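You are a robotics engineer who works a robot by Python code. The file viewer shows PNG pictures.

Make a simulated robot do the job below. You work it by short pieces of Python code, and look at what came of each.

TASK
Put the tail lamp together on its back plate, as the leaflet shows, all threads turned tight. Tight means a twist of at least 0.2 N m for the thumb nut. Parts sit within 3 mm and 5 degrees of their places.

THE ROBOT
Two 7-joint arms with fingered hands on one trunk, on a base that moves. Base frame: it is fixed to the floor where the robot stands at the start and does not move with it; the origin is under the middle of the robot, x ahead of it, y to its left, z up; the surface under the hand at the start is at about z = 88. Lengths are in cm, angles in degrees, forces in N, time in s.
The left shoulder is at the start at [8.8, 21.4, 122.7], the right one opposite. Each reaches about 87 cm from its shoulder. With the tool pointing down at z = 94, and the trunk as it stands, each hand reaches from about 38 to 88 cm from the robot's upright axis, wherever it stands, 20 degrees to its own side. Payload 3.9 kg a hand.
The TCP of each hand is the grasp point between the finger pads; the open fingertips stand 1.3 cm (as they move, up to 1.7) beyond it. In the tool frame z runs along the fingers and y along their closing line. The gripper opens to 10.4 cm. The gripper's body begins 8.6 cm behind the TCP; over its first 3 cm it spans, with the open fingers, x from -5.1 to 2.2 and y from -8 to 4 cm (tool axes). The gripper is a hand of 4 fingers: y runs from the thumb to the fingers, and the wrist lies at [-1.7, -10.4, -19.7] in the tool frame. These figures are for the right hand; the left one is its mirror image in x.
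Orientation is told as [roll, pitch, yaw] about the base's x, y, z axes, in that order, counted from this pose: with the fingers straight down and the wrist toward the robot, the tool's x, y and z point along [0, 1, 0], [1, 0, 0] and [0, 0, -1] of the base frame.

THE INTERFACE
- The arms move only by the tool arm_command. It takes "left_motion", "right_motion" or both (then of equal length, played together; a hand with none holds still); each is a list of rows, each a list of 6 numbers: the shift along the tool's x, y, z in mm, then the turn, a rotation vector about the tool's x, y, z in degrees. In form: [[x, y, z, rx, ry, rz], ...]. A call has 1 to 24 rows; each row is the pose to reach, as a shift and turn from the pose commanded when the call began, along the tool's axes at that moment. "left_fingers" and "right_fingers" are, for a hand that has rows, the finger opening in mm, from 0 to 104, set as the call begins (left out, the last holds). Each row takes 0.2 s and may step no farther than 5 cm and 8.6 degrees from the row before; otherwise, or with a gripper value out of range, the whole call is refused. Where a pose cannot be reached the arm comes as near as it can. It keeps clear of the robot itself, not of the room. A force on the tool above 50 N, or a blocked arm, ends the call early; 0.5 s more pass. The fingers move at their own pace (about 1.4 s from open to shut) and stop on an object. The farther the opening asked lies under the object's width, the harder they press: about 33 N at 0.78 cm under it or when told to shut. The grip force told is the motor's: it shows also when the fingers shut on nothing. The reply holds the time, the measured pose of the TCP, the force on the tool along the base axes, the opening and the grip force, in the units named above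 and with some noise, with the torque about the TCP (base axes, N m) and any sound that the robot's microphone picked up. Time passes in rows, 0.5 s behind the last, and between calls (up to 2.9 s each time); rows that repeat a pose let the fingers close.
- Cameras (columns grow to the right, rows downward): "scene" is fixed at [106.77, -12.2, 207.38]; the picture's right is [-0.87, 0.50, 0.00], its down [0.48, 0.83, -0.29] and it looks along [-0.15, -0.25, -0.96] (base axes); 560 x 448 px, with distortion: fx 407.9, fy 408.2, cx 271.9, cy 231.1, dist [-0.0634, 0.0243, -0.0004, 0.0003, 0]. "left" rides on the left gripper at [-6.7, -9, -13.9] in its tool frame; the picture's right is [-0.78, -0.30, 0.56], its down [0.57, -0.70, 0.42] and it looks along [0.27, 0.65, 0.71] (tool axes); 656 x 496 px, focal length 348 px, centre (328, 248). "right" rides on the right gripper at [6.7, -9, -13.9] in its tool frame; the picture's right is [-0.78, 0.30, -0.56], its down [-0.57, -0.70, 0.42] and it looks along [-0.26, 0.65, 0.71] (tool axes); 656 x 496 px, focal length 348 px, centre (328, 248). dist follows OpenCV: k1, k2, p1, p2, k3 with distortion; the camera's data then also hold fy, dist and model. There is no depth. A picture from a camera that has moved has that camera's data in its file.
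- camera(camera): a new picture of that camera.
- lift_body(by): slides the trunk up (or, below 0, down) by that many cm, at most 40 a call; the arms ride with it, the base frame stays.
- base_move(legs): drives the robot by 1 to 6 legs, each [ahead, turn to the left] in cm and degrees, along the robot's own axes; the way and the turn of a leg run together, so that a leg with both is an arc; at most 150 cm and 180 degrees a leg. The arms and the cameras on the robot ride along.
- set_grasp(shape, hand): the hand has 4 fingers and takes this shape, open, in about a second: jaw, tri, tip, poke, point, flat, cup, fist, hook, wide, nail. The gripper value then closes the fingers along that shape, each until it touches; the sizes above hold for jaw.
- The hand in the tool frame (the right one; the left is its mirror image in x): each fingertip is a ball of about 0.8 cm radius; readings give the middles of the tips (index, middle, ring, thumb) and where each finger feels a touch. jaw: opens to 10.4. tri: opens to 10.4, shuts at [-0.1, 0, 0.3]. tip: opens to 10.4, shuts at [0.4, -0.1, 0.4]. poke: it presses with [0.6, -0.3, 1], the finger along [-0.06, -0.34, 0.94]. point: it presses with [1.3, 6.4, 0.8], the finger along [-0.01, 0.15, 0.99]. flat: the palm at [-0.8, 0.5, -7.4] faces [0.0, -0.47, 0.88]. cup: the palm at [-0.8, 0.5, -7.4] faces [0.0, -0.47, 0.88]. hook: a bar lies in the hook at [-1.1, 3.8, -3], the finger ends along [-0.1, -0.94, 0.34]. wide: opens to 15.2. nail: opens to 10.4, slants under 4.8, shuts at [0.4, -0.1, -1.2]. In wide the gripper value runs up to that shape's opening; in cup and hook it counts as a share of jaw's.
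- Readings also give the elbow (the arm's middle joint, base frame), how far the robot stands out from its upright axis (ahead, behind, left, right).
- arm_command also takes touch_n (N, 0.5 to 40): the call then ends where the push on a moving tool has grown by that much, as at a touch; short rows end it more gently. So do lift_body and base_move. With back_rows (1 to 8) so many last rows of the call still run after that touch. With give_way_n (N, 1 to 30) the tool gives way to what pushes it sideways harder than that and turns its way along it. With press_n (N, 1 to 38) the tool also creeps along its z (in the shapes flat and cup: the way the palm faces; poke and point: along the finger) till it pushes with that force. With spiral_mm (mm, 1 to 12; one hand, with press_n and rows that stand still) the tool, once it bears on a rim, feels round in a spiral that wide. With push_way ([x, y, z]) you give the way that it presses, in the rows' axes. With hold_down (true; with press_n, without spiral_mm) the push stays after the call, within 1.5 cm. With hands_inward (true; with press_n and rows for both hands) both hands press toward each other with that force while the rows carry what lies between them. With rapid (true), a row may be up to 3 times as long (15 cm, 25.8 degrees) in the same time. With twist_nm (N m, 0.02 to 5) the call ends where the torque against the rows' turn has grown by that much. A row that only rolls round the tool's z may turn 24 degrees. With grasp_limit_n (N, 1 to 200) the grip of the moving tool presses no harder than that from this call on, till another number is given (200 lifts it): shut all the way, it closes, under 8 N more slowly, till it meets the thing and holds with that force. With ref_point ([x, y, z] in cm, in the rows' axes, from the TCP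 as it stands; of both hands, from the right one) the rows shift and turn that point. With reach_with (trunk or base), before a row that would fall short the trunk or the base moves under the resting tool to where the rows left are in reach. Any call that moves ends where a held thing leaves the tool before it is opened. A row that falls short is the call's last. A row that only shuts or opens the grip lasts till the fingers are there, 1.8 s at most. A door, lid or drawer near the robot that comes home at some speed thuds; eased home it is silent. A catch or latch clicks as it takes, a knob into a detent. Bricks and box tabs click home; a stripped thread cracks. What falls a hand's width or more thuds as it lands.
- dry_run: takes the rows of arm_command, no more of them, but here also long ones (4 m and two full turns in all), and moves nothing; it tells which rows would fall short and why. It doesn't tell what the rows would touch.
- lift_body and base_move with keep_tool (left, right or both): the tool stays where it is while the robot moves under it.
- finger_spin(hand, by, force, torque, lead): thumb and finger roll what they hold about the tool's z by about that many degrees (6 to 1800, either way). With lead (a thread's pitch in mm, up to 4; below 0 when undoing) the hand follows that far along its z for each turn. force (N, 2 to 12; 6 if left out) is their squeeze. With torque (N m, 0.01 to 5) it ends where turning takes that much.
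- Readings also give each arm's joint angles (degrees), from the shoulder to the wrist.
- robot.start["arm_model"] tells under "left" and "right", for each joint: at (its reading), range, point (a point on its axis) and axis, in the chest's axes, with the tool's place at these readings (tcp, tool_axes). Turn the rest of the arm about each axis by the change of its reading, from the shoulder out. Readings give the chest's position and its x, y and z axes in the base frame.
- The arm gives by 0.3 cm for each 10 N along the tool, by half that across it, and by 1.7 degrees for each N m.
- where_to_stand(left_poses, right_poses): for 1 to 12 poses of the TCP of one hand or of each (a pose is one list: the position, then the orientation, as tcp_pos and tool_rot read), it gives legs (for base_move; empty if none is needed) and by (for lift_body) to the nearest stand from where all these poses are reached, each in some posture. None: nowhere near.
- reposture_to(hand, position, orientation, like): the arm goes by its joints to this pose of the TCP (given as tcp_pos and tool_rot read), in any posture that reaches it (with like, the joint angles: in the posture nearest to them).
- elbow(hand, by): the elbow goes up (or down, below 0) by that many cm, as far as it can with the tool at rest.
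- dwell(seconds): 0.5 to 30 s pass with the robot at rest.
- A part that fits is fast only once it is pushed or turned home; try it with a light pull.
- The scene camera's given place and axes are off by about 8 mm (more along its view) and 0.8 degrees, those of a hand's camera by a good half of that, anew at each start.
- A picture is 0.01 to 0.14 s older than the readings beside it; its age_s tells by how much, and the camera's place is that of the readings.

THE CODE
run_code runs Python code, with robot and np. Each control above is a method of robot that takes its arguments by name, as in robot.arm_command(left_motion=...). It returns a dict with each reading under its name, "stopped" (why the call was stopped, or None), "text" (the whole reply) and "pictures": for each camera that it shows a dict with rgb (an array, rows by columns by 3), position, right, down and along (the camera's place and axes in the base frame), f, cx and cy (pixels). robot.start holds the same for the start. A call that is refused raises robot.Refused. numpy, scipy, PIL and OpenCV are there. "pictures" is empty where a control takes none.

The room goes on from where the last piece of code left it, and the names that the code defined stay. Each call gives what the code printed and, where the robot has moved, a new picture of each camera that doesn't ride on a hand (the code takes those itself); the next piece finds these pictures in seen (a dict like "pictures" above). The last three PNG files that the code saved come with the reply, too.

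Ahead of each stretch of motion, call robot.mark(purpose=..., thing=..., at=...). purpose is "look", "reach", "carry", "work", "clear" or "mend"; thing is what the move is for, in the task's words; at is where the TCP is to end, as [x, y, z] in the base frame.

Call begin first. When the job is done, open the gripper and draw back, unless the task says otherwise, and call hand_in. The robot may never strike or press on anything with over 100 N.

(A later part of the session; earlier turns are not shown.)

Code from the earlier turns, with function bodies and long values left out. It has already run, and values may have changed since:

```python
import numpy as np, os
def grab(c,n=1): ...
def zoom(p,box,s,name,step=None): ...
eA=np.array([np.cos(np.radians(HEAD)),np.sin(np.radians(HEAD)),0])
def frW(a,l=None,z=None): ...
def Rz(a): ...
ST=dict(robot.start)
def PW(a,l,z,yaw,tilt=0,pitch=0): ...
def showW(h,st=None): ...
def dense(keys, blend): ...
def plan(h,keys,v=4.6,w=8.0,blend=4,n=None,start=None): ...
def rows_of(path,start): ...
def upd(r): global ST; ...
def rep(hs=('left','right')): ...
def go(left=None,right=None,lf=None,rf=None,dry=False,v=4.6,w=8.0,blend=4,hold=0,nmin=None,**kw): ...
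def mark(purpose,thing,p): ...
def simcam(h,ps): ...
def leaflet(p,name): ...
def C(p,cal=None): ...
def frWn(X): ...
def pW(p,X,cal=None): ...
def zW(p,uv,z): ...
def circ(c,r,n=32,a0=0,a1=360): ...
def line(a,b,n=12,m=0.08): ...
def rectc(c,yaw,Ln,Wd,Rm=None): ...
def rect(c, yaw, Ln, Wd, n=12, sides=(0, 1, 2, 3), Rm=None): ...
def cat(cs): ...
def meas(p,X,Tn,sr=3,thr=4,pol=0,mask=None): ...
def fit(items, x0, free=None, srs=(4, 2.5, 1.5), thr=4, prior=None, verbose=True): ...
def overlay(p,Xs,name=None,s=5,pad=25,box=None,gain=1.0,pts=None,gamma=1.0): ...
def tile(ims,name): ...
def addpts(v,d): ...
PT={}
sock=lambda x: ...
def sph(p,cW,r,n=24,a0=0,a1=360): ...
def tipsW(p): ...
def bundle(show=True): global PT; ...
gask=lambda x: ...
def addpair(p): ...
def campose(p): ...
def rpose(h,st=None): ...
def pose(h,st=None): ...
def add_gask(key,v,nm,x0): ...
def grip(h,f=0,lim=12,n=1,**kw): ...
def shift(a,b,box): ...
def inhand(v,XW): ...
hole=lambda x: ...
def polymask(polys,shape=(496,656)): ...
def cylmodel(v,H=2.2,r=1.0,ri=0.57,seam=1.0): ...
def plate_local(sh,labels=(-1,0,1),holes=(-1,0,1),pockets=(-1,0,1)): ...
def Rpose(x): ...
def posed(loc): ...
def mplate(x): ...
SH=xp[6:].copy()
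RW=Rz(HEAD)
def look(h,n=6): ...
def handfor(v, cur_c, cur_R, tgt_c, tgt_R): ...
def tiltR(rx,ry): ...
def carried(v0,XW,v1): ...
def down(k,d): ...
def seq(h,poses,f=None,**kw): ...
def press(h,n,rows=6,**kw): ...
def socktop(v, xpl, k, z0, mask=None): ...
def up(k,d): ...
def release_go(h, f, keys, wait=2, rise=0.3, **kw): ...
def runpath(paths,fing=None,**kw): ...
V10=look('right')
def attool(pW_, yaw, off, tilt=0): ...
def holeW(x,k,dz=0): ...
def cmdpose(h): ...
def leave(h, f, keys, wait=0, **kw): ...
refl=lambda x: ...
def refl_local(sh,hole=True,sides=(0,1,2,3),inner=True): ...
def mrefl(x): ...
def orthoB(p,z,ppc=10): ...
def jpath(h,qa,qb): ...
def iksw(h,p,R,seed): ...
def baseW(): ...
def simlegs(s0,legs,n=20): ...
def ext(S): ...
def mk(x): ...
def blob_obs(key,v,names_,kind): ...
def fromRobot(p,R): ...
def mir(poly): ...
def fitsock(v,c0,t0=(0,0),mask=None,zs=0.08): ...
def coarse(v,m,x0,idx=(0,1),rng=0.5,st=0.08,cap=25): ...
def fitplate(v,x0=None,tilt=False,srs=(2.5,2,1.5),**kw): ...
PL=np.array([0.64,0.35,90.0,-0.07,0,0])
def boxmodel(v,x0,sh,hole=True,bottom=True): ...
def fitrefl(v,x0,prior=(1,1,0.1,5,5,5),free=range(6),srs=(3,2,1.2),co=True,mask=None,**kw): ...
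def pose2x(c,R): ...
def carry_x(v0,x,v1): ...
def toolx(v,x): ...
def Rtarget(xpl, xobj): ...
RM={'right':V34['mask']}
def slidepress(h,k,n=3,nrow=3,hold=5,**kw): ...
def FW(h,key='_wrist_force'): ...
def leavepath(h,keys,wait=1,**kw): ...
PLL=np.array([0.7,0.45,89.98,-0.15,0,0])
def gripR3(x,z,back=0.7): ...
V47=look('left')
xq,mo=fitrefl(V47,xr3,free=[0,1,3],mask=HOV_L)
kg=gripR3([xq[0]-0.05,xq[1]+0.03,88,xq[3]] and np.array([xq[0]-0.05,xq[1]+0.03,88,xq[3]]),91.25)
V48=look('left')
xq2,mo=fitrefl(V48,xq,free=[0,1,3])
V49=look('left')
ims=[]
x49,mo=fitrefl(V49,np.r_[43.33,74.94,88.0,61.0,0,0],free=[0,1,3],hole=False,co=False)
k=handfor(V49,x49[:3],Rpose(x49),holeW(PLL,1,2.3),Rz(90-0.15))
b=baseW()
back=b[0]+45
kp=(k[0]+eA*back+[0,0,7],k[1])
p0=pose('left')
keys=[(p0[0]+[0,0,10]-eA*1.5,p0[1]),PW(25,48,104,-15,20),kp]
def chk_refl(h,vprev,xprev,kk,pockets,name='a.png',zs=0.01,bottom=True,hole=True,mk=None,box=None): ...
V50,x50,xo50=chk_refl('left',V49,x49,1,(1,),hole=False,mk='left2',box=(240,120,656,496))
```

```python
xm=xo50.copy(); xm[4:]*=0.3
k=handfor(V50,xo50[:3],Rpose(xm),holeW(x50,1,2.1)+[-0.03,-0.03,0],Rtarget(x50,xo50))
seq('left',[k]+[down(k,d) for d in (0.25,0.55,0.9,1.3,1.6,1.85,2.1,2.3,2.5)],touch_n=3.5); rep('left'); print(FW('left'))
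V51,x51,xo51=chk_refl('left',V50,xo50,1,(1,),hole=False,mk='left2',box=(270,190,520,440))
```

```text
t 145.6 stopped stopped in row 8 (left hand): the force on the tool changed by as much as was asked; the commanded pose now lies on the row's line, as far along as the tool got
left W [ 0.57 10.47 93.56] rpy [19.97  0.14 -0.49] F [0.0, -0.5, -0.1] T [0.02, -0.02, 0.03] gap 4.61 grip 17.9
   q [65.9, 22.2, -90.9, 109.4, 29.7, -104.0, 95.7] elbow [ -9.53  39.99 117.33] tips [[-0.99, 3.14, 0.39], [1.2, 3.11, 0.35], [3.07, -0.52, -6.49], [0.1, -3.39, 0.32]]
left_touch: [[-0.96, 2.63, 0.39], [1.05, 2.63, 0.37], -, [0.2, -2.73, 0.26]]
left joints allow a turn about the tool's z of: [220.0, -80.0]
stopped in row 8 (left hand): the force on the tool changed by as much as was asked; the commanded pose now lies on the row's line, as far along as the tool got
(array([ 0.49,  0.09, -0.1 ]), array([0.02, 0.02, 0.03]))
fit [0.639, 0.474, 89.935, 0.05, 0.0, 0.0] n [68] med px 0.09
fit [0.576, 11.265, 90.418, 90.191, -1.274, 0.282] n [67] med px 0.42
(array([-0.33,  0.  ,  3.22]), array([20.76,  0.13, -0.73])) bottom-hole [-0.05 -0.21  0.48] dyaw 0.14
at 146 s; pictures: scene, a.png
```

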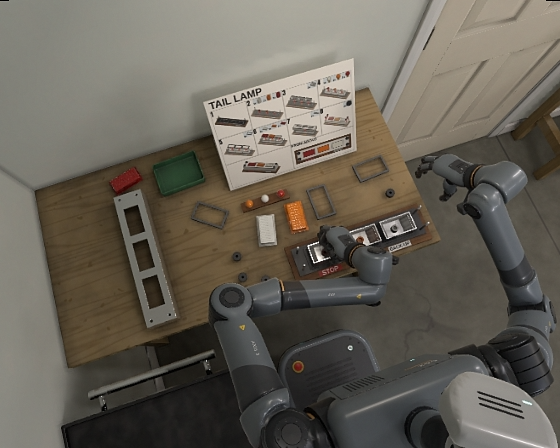

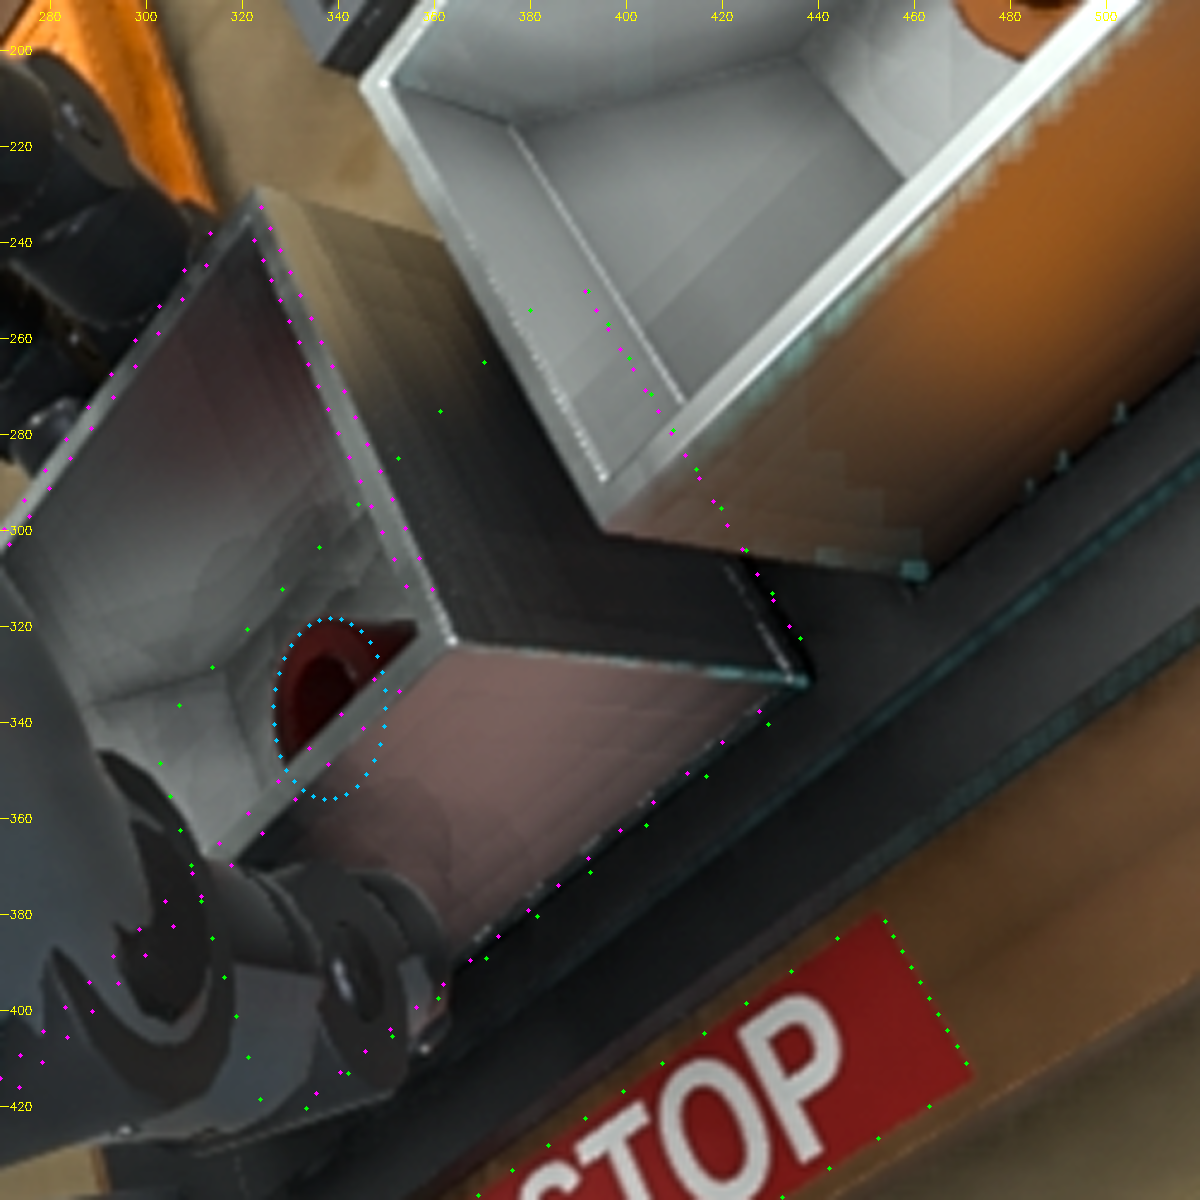

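```python
def support(h,zc):
    # where a contact at height zc (W) must lie to explain the wrist force and torque
    F,Tq=FW(h); F=RW.T@np.array(ST[h+'_wrist_force']) if ST.get(h+'_mean force') is None else F
    p=showW(h)[0]; rz=(zc-p[2])/100
    return p[:2]+100*np.array([(rz*F[0]-Tq[1])/F[2],(Tq[0]+rz*F[1])/F[2]])
press('left',6,4); rep('left'); print(FW('left'),'support',support('left',90.2)-holeW(x51,1)[:2])
V52,x52,xo52=chk_refl('left',V51,xo51,1,(1,),hole=False,bottom=False,mk='left2',box=(270,190,520,440))
```

```text
t 146.8 stopped None
left W [ 0.72 10.57 93.43] rpy [19.93  0.11 -0.55] F [0.3, -1.1, 4.5] T [0.08, 0.01, 0.03] gap 4.61 grip 17.7
   q [65.8, 22.0, -90.9, 109.1, 29.6, -104.0, 95.8] elbow [ -9.42  40.03 117.32] tips [[-0.99, 3.14, 0.39], [1.2, 3.11, 0.35], [3.07, -0.52, -6.49], [0.1, -3.39, 0.32]]
left_mean force: [2.03, -0.75, 3.81]
left_touch: [[-1.0, 2.7, 0.45], [1.13, 2.7, 0.42], -, [0.11, -2.75, 0.32]]
right_mean force: [0.14, 0.08, -0.05]
left joints allow a turn about the tool's z of: [220.0, -80.0]
(array([0.35, 2.13, 3.81]), array([-0.02,  0.08,  0.03])) support [-2.22 -3.36]
fit [0.744, 0.603, 89.865, -0.148, 0.0, 0.0] n [67] med px 0.16
fit [0.797, 11.743, 90.286, 90.197, 0.884, 0.828] n [56] med px 0.36
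(array([0.03, 0.07, 3.35]), array([18.71,  0.73, -0.78])) bottom-hole [0.03 0.14 0.42] dyaw 0.34
at 147 s; pictures: scene, a.png
```

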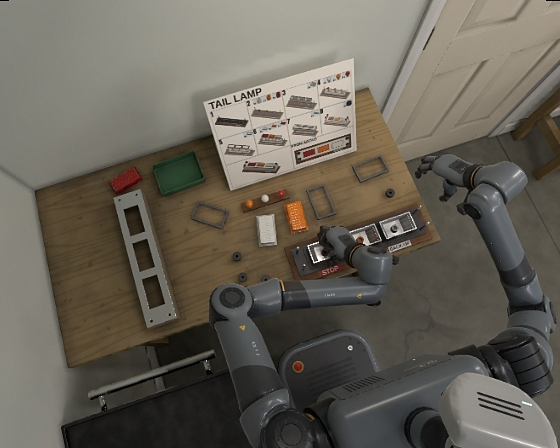

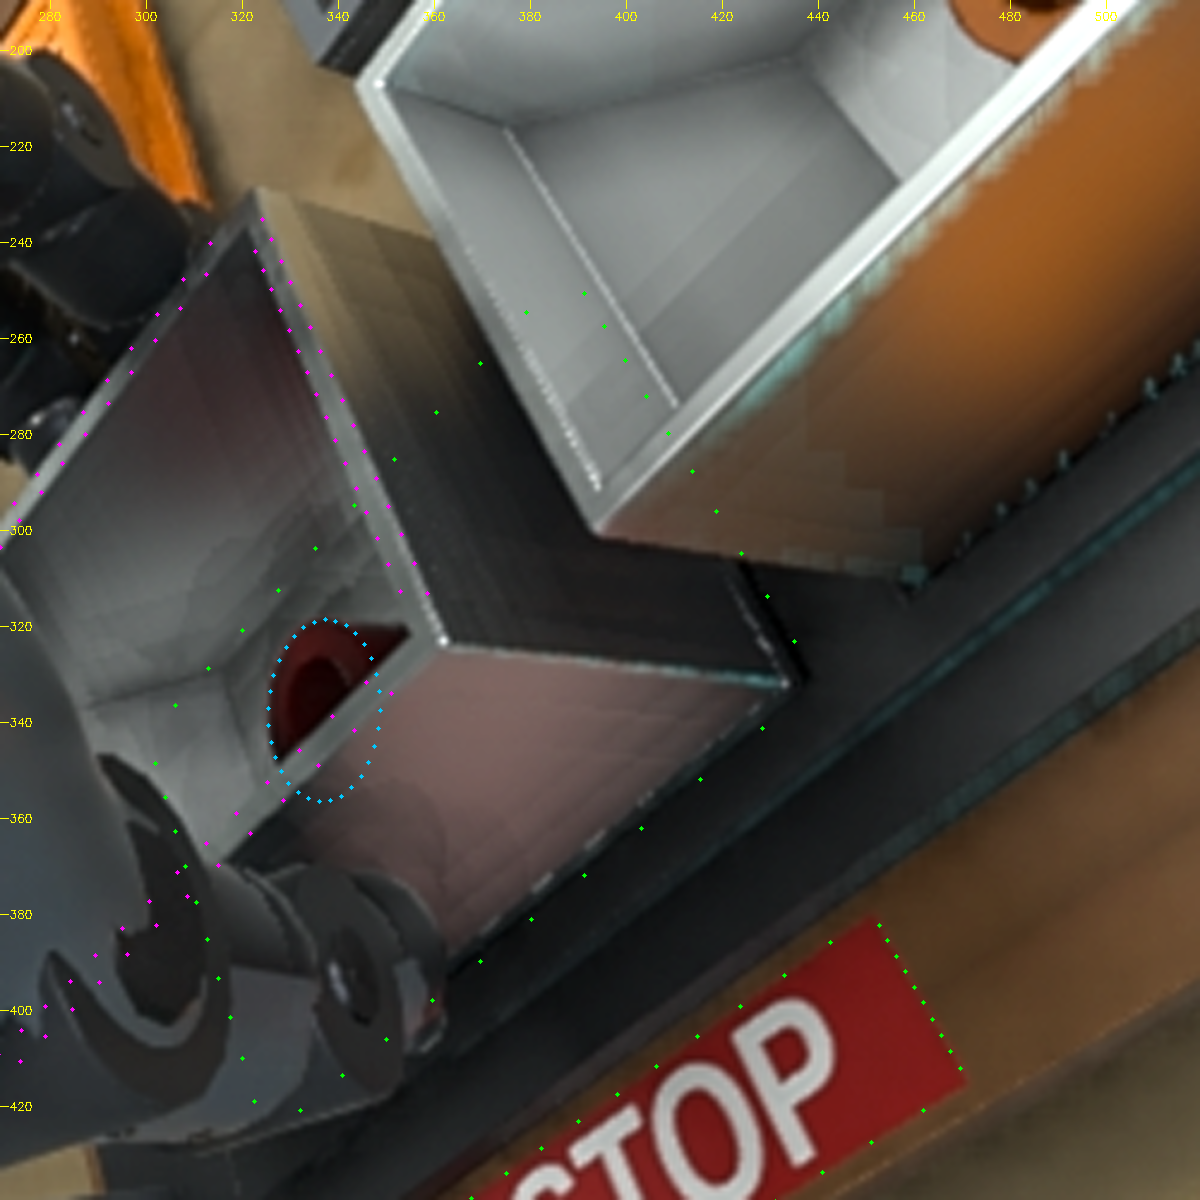

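```python
st=pose('left'); k=(st[0]+RW@[0.2,0.03,0],st[1])
slidepress('left',k,n=4,nrow=2,hold=3); rep('left'); print(FW('left'),'support',support('left',90.2)-holeW(x52,1)[:2])
V53,x53,xo53=chk_refl('left',V52,xo52,1,(1,),hole=False,bottom=False,mk='left2',box=(270,190,520,440))
tile([overlay(v,[np.array([holeW(x52,1)])],s=6,box=(340,280,480,410),gain=2.5,gamma=0.8) for v in (V52,V53)],'b.png')
```

```text
t 148.2 stopped None
left W [ 0.74 10.54 93.21] rpy [20.32 -0.28 -0.51] F [1.2, 0.1, -0.3] T [0.02, -0.03, 0.03] gap 4.58 grip 18.2
   q [65.9, 21.8, -91.3, 108.6, 29.3, -104.0, 95.8] elbow [ -9.44  39.96 117.63] tips [[-0.99, 3.14, 0.39], [1.05, 3.1, 0.46], [3.07, -0.52, -6.49], [-0.02, -3.39, 0.34]]
left_mean force: [1.69, 0.82, 1.8]
left_touch: [[-1.0, 2.72, 0.38], [1.06, 2.55, 0.36], -, [0.03, -2.75, 0.21]]
right_mean force: [0.19, -0.19, 0.22]
left joints allow a turn about the tool's z of: [220.0, -80.0]
(array([-1.12,  1.51,  1.8 ]), array([0.03, 0.03, 0.03])) support [ 0.45 -2.16]
fit [0.63, 0.595, 89.822, -0.089, 0.0, 0.0] n [68] med px 0.11
fit [0.731, 11.696, 90.082, 91.213, 2.215, -0.195] n [56] med px 0.34
(array([-0.  , -0.04,  3.34]), array([17.8,  0.1, -1.8])) bottom-hole [0.08 0.1  0.26] dyaw 1.30
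at 148 s; pictures: scene, a.png, b.png
```

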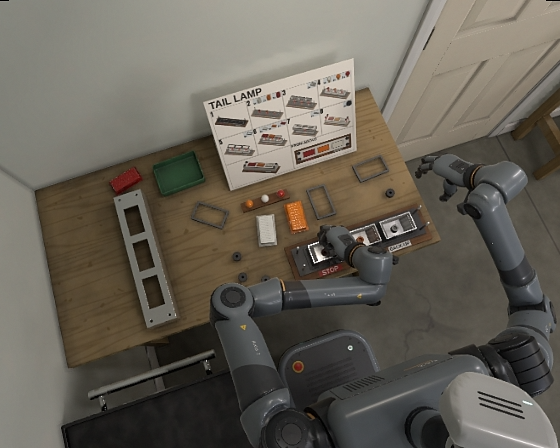

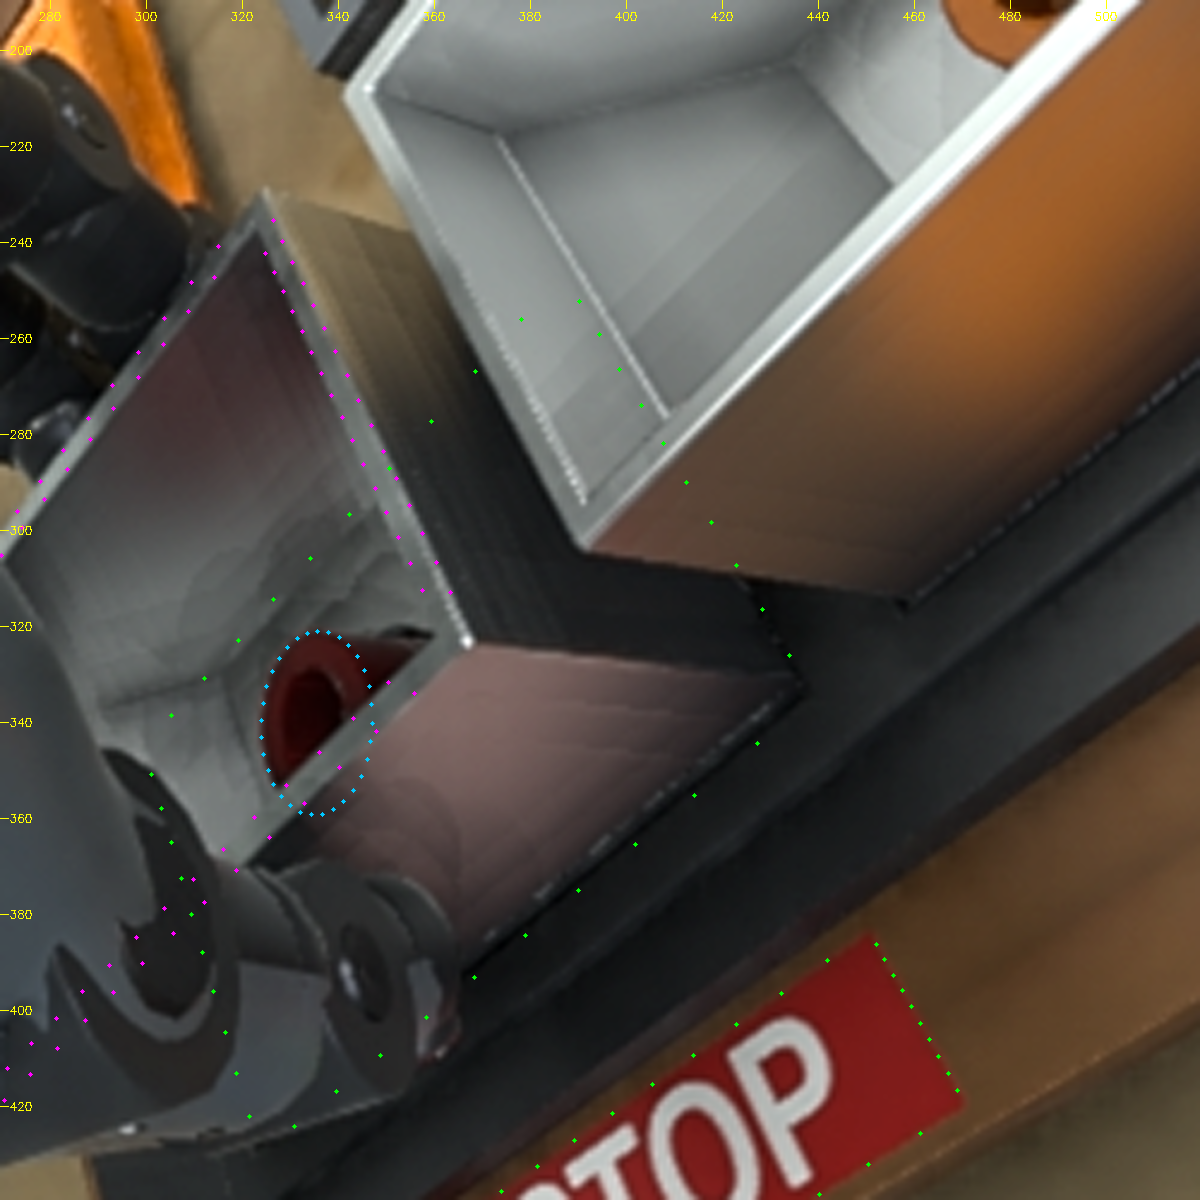

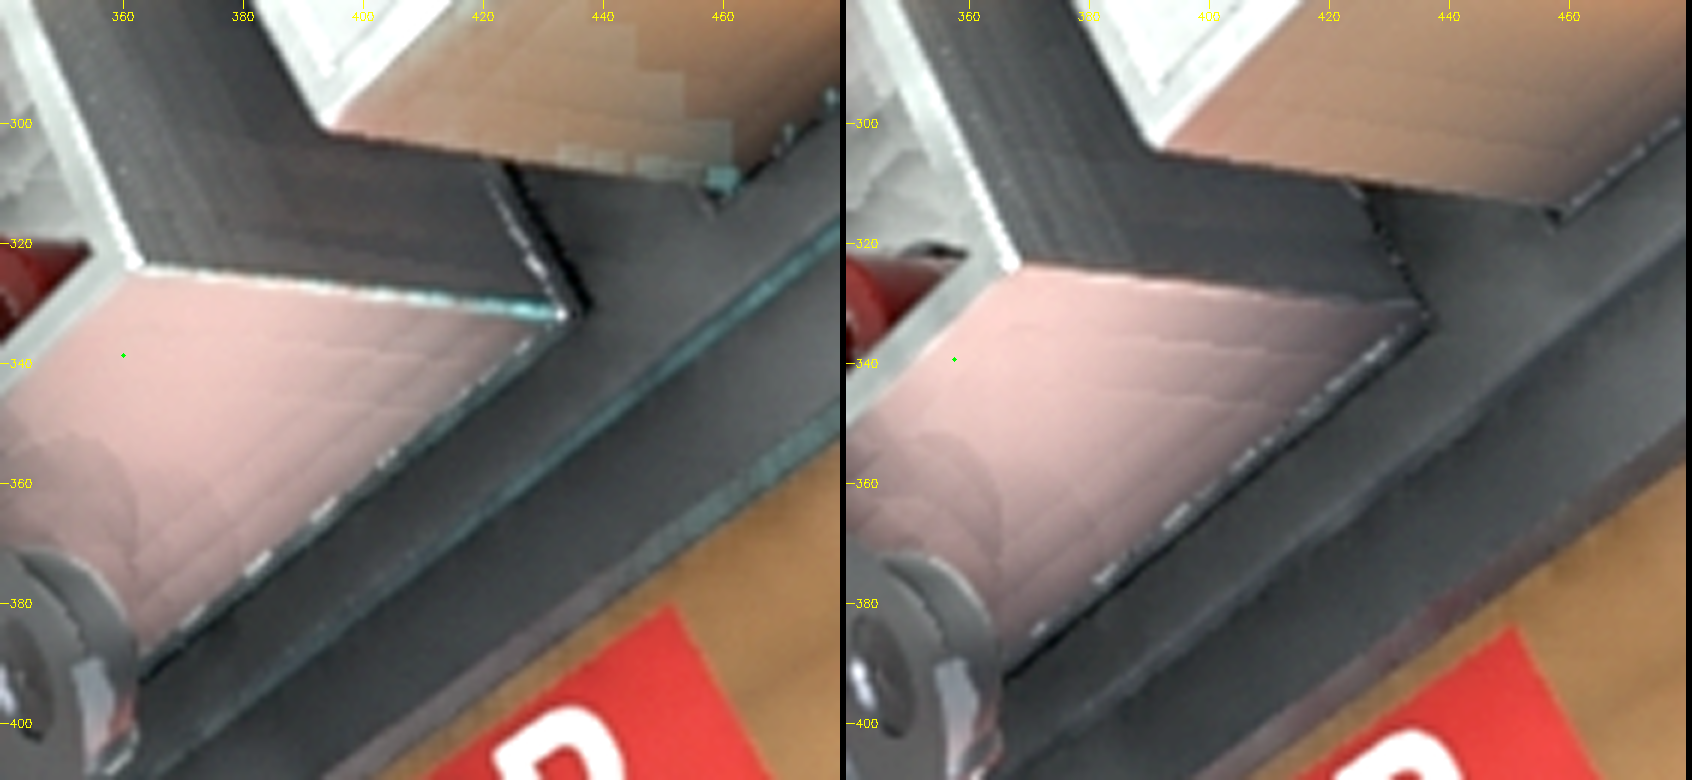

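```python
mark('work','reflector',down(pose('left'),0.1))
press('left',8,4); rep('left'); print(FW('left'),'support',support('left',89.9)-holeW(x52,1)[:2])
V54,x54,xo54=chk_refl('left',V53,xo53,1,(1,),hole=False,bottom=False,mk='left2',box=(270,190,520,440),zs=0.3)
ideal=lambda xp,kk: posed(rect([0,kk*11,4.5],90,9.5,5.4,16))(xp)[0]
overlay(V54,[ideal(x54,1),ideal(x54,0)],'a.png',s=5,box=(270,170,520,410),gain=1.5);
```

```text
t 149.2 stopped None
left W [ 0.86 10.49 93.19] rpy [20.19 -0.45 -0.43] F [1.6, 1.0, 6.4] T [0.11, -0.02, 0.08] gap 4.58 grip 18.2
   q [65.7, 21.6, -91.5, 108.2, 28.9, -103.8, 95.9] elbow [ -9.39  39.89 117.28] tips [[-0.99, 3.14, 0.39], [1.05, 3.1, 0.46], [3.07, -0.52, -6.49], [-0.02, -3.39, 0.34]]
left_mean force: [1.27, 0.83, 5.18]
left_touch: [[-1.03, 2.56, 0.44], [1.07, 2.64, 0.39], -, [0.05, -2.82, 0.32]]
right_mean force: [0.19, 0.03, 0.45]
left joints allow a turn about the tool's z of: [220.0, -80.0]
(array([-1.05,  1.09,  5.18]), array([-0.  ,  0.11,  0.08])) support [-1.4  -1.83]
fit [0.741, 0.522, 89.985, -0.087, 0.0, 0.0] n [66] med px 0.10
fit [1.672, 12.202, 89.542, 92.576, 2.686, -4.213] n [47] med px 0.44
(array([0.35, 0.77, 4.03]), array([17.17, -3.74, -3.23])) bottom-hole [ 0.91  0.68 -0.44] dyaw 2.66
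at 149 s; pictures: scene, a.png
```

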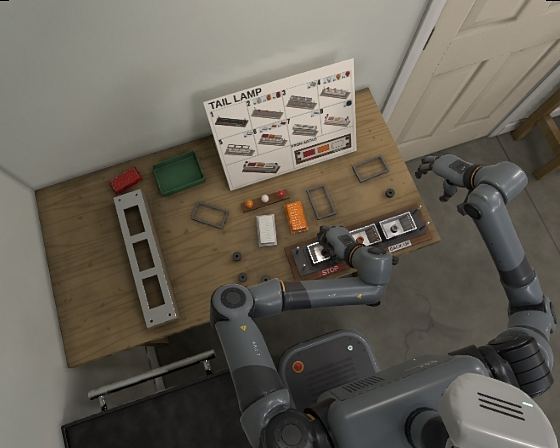

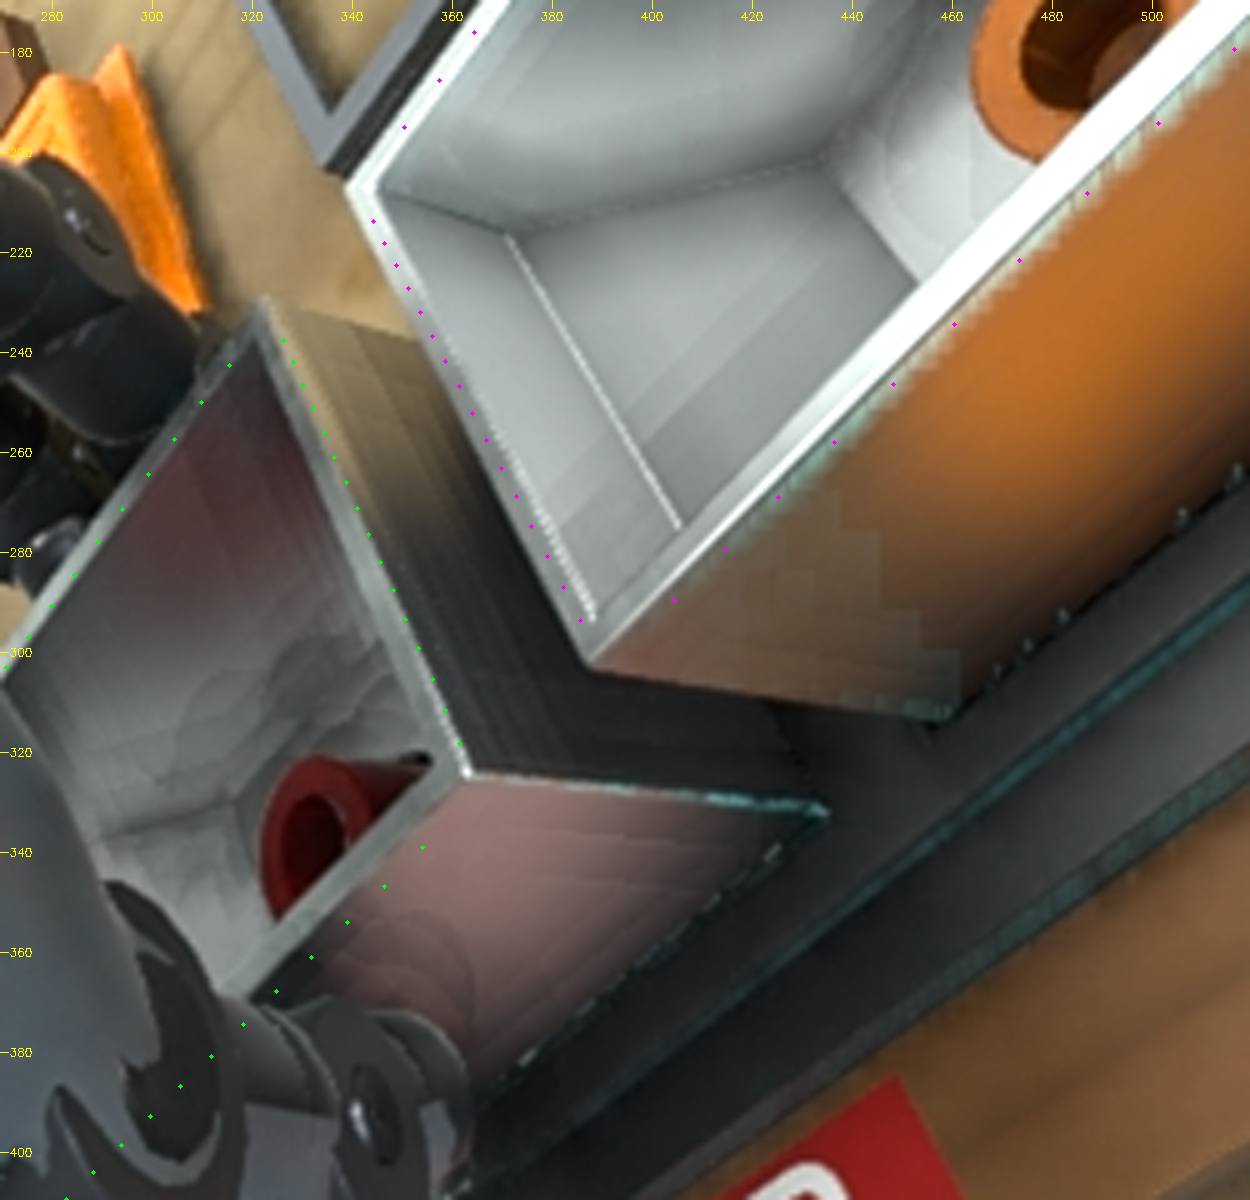

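```python
bR=PT['bR']
kh=attool([bR[0],bR[1],94.3],-45,[0.05,0.2,0])
keys=[(pose('left')[0]+[0,0,7.5],pose('left')[1]),PW(19,17.5,100,-40),kh]
go(left=keys,dry=True)
mark('reach','red bulb',frW(bR[0],bR[1],90.7))
runpath({'left':leavepath('left',keys,wait=2,blend=3.5)},{'left':64}); rep('left')
V55=look('left')
bulb=lambda v: (lambda x: sph(v,x[:3],x[3],36))
HOV_L2=polymask([[(0,240),(200,168),(235,185),(290,200),(335,245),(335,272),(305,292),(290,300),(300,345),(322,378),(360,382),(378,410),(372,440),(310,455),(0,496)]])
V55['mask']=HOV_L2
xb=fit([(V55,bulb(V55))],[*bR,1.12],free=[0,1,3],srs=(5,3,2,1.5))
overlay(V55,[bulb(V55)(xb)[0]],'a.png',s=2,box=(0,0,656,496),gain=1.2);
zoom(V55,(310,290,410,390),8,'b.png');
```

```text
10 rows: every row is in reach
left fingertips at the last pose, as now bent (base frame): [[79.9, -51.6, 93.4], [81.1, -53.3, 93.4], [85.1, -52.9, 100.2], [85.9, -48.8, 93.5]]
t 152.1 stopped None
left W [21.92 17.46 94.29] rpy [ -0.03   0.27 -45.11] F [-0.7, -0.2, -0.4] T [0.01, 0.0, 0.01] gap 6.44 grip 0.0
   q [67.1, 40.5, -77.9, 82.6, 68.4, -39.6, 16.6] elbow [-10.31  48.16 122.01] tips [[-1.01, 4.03, 0.41], [1.06, 4.02, 0.42], [2.94, -0.76, -5.39], [0.03, -4.07, 0.22]]
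left joints allow a turn about the tool's z of: [50.0, -120.0]
fit [22.214, 17.371, 90.369, 1.167] n [36] med px 0.28
at 152 s; pictures: scene, a.png, b.png
```

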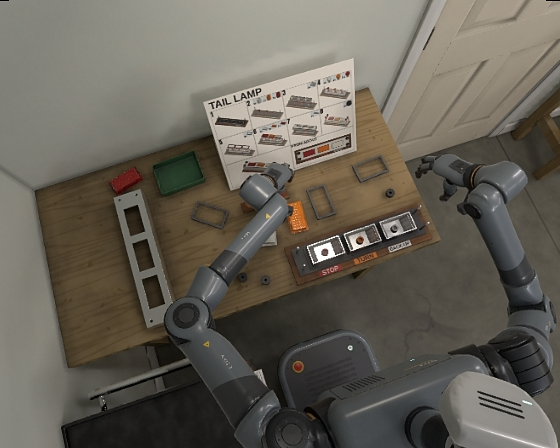

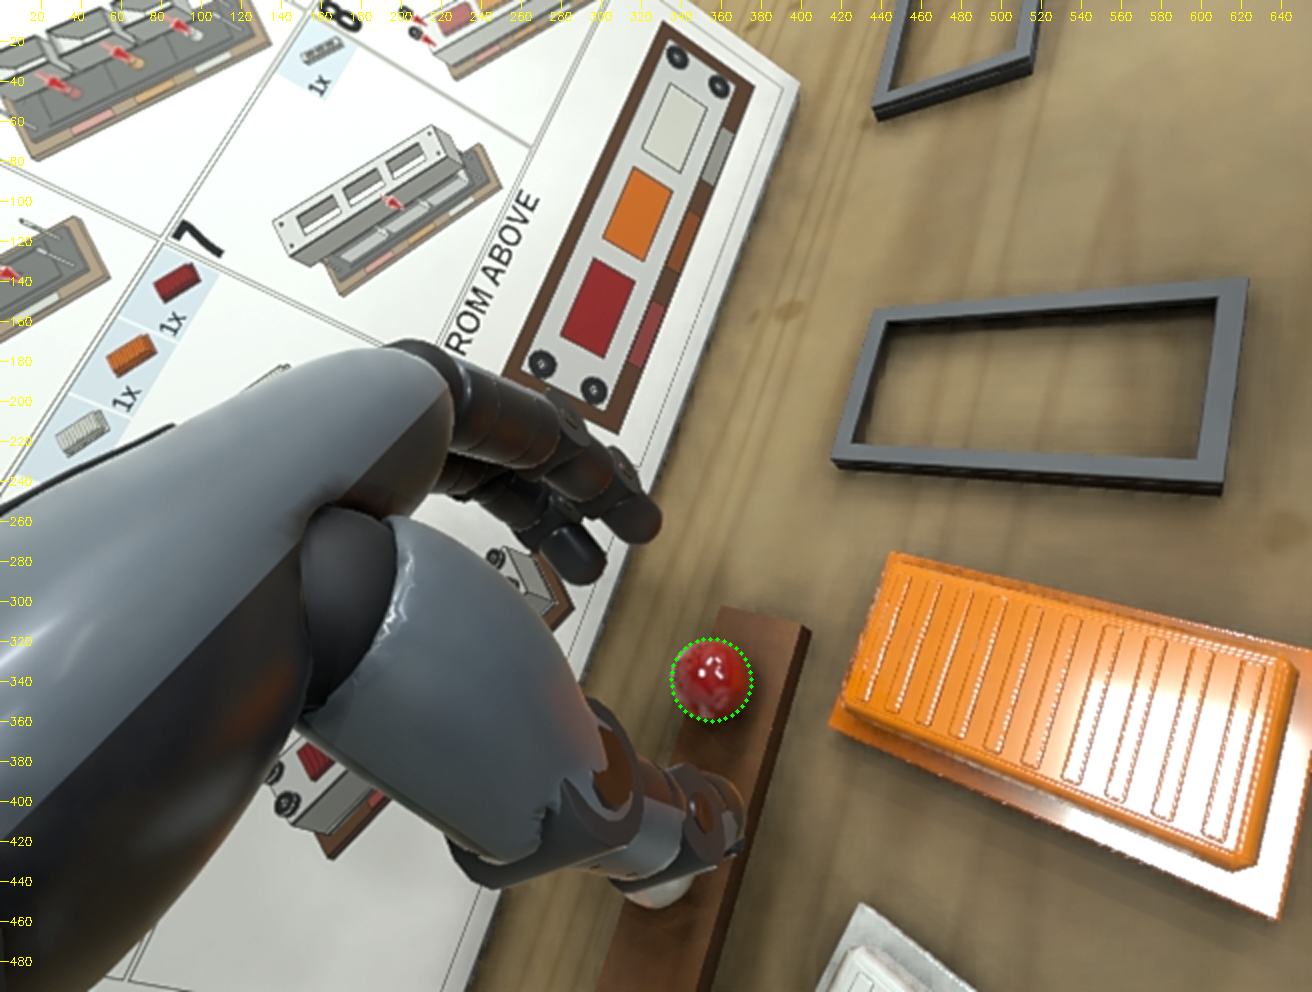

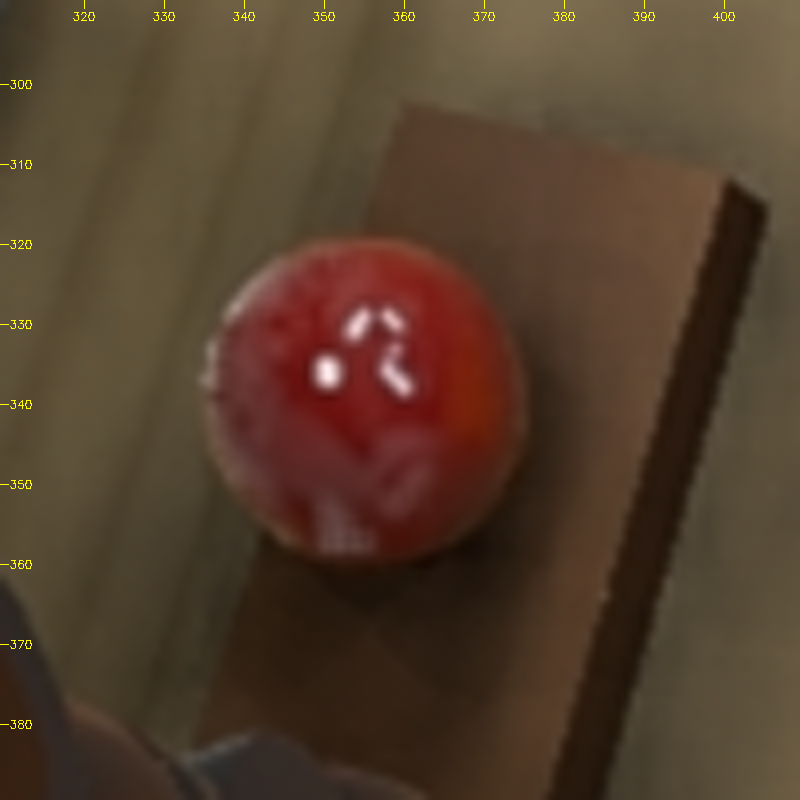

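```python
k=attool([xb[0],xb[1],90.72],-45,[0.05,0.1,0])
go(left=[k],v=1.6,lf=36); rep('left')
V56=look('left'); V56['mask']=polymask([[(280,330),(300,335),(315,358),(345,355),(365,385),(350,420),(250,420)]])
xb2=fit([(V56,bulb(V56))],[*xb[:3],1.15],free=[0,1],srs=(5,3,2,1.5)); print(inhand(V56,xb2[:3]))
grip('left',0,10); rep('left')
V57=look('left')
S4=grab('scene',8); S4['hand']='scene'
tile([zoom(V56,(280,270,390,390),6,'t.png'),zoom(V57,(280,270,390,390),6,'t.png')],'a.png')
tile([overlay(S4,[np.vstack([ideal(PL,kk) for kk in (-1,0,1)])],s=8,pad=6),zoom(V10,(300,5,360,125),7,'t.png')],'b.png'); os.remove('t.png')
```

```text
t 153.3 stopped None
left W [22.17 17.31 90.59] rpy [ -0.05   0.24 -44.97] F [-0.4, 0.4, 0.0] T [0.01, 0.0, -0.02] gap 3.43 grip 0.3
   q [64.7, 37.1, -78.9, 77.8, 66.8, -36.8, 15.4] elbow [-10.22  46.93 120.07] tips [[-0.86, 2.31, 0.44], [1.1, 2.27, 0.32], [3.02, -0.76, -5.38], [0.05, -2.24, 0.25]]
left joints allow a turn about the tool's z of: [50.0, -120.0]
fit [22.169, 17.418, 90.369, 1.15] n [32] med px 0.32
[[ 0.07 -0.07  0.23]]
t 154.8 stopped None
left W [22.18 17.33 90.62] rpy [ -0.03   0.23 -44.96] F [0.3, 0.6, 0.3] T [0.01, 0.0, 0.04] gap 1.67 grip 6.8
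   q [64.7, 37.1, -78.9, 77.9, 66.7, -36.8, 15.4] elbow [-10.22  46.93 120.07] tips [[-0.77, 1.49, 0.43], [1.1, 1.38, 0.41], [3.02, -0.71, -5.59], [0.01, -1.77, 0.26]]
left_mean force: [-0.17, 0.05, -0.13]
left_touch: [[-0.5, 1.07, 0.14], [0.79, 0.89, 0.22], -, [0.05, -1.16, 0.22]]
right_mean force: [-0.11, 0.04, 0.07]
left joints allow a turn about the tool's z of: [50.0, -120.0]
at 155 s; pictures: scene, a.png, b.png
```

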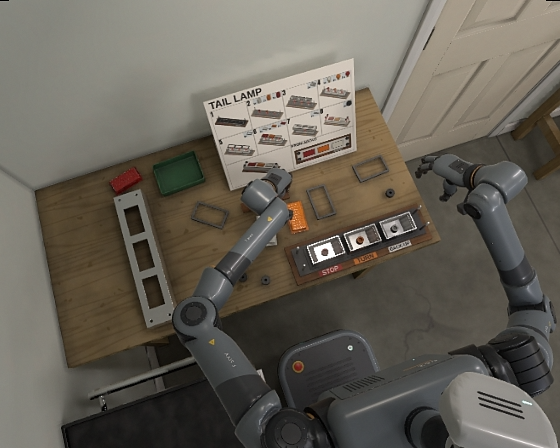

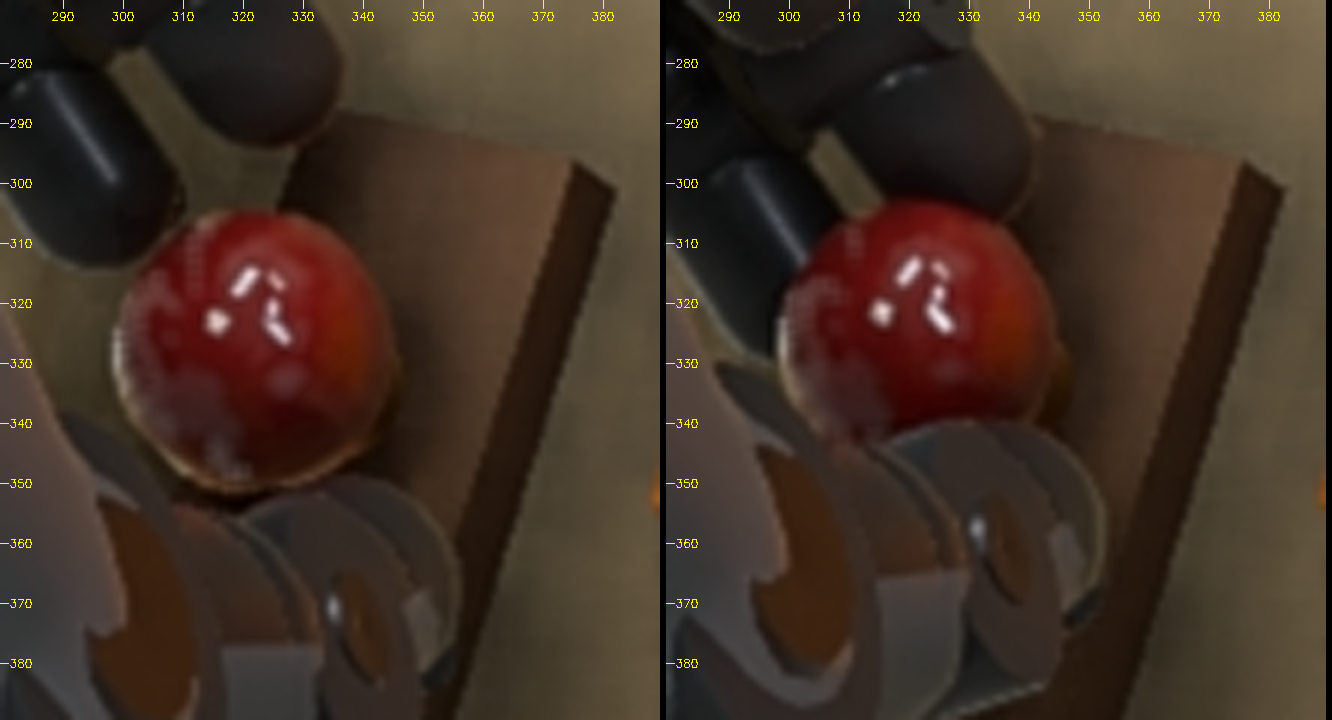

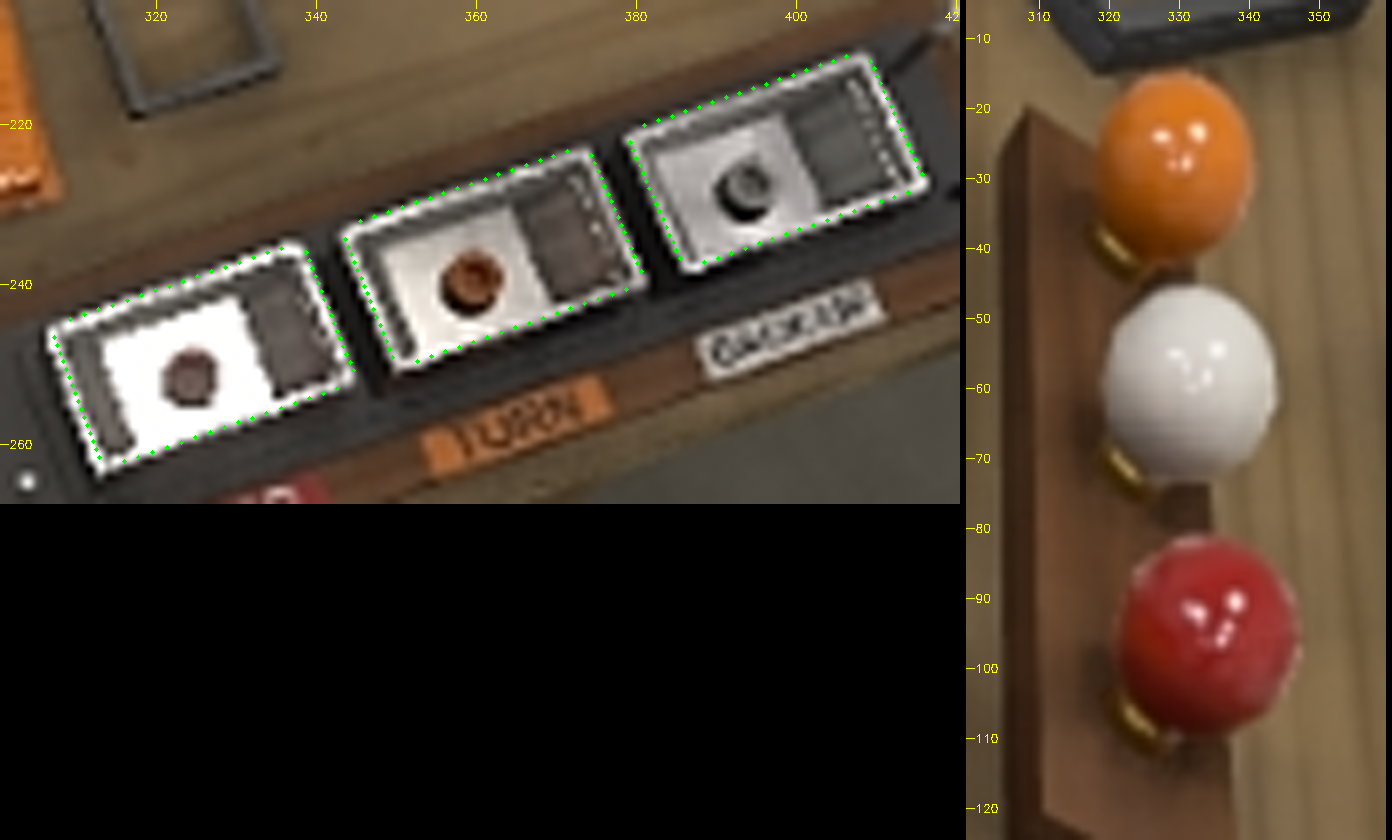

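```python
hc=holeW(PLL,1)
k=attool([hc[0],hc[1],96.6],-90,[0.07,0.05,0.25])
p0=pose('left')
keys=[up(p0,3),up(p0,7.5),(k[0]+[0,0,2.0],k[1]),k]
go(left=keys,dry=True)
mark('carry','red bulb',frW(hc[0],hc[1],93.1))
path=[up(p0,0.5),up(p0,1.4)]+plan('left',[up(p0,8),(k[0]+[0,0,2.2],k[1]),k],start=up(p0,1.4),blend=3)
runpath({'left':path},grasp_limit_n=12); rep('left')
V58=look('left')
overlay(V58,[posed(plate_local(SH,holes=(),pockets=()))(PLL)[0],np.vstack([ideal(PLL,kk) for kk in (-1,0,1)])],'a.png',s=2,box=(0,0,656,496),gain=1.2)
zoom(V58,(285,285,405,385),9,'b.png');
```

```text
9 rows: every row is in reach
left fingertips at the last pose, as now bent (base frame): [[80.1, -27.5, 96.4], [79.8, -29.4, 96.4], [81.5, -31.7, 102.4], [83.2, -29.0, 96.5]]
t 157.5 stopped None
left W [ 0.69 11.58 96.66] rpy [  0.21  -0.4  -90.2 ] F [0.4, -0.3, -0.1] T [-0.01, 0.02, 0.0] gap 1.48 grip 11.8
   q [65.2, 51.8, -77.7, 117.7, 83.0, -43.7, -15.1] elbow [-12.52  53.38 123.87] tips [[-0.77, 1.49, 0.43], [1.11, 1.31, 0.37], [2.97, -0.41, -6.5], [-0.03, -1.67, 0.26]]
left_touch: [[-0.58, 1.0, 0.22], [0.76, 0.87, 0.31], -, [0.07, -1.13, 0.09]]
left joints allow a turn about the tool's z of: [170.0, -160.0]
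at 158 s; pictures: scene, a.png, b.png
```

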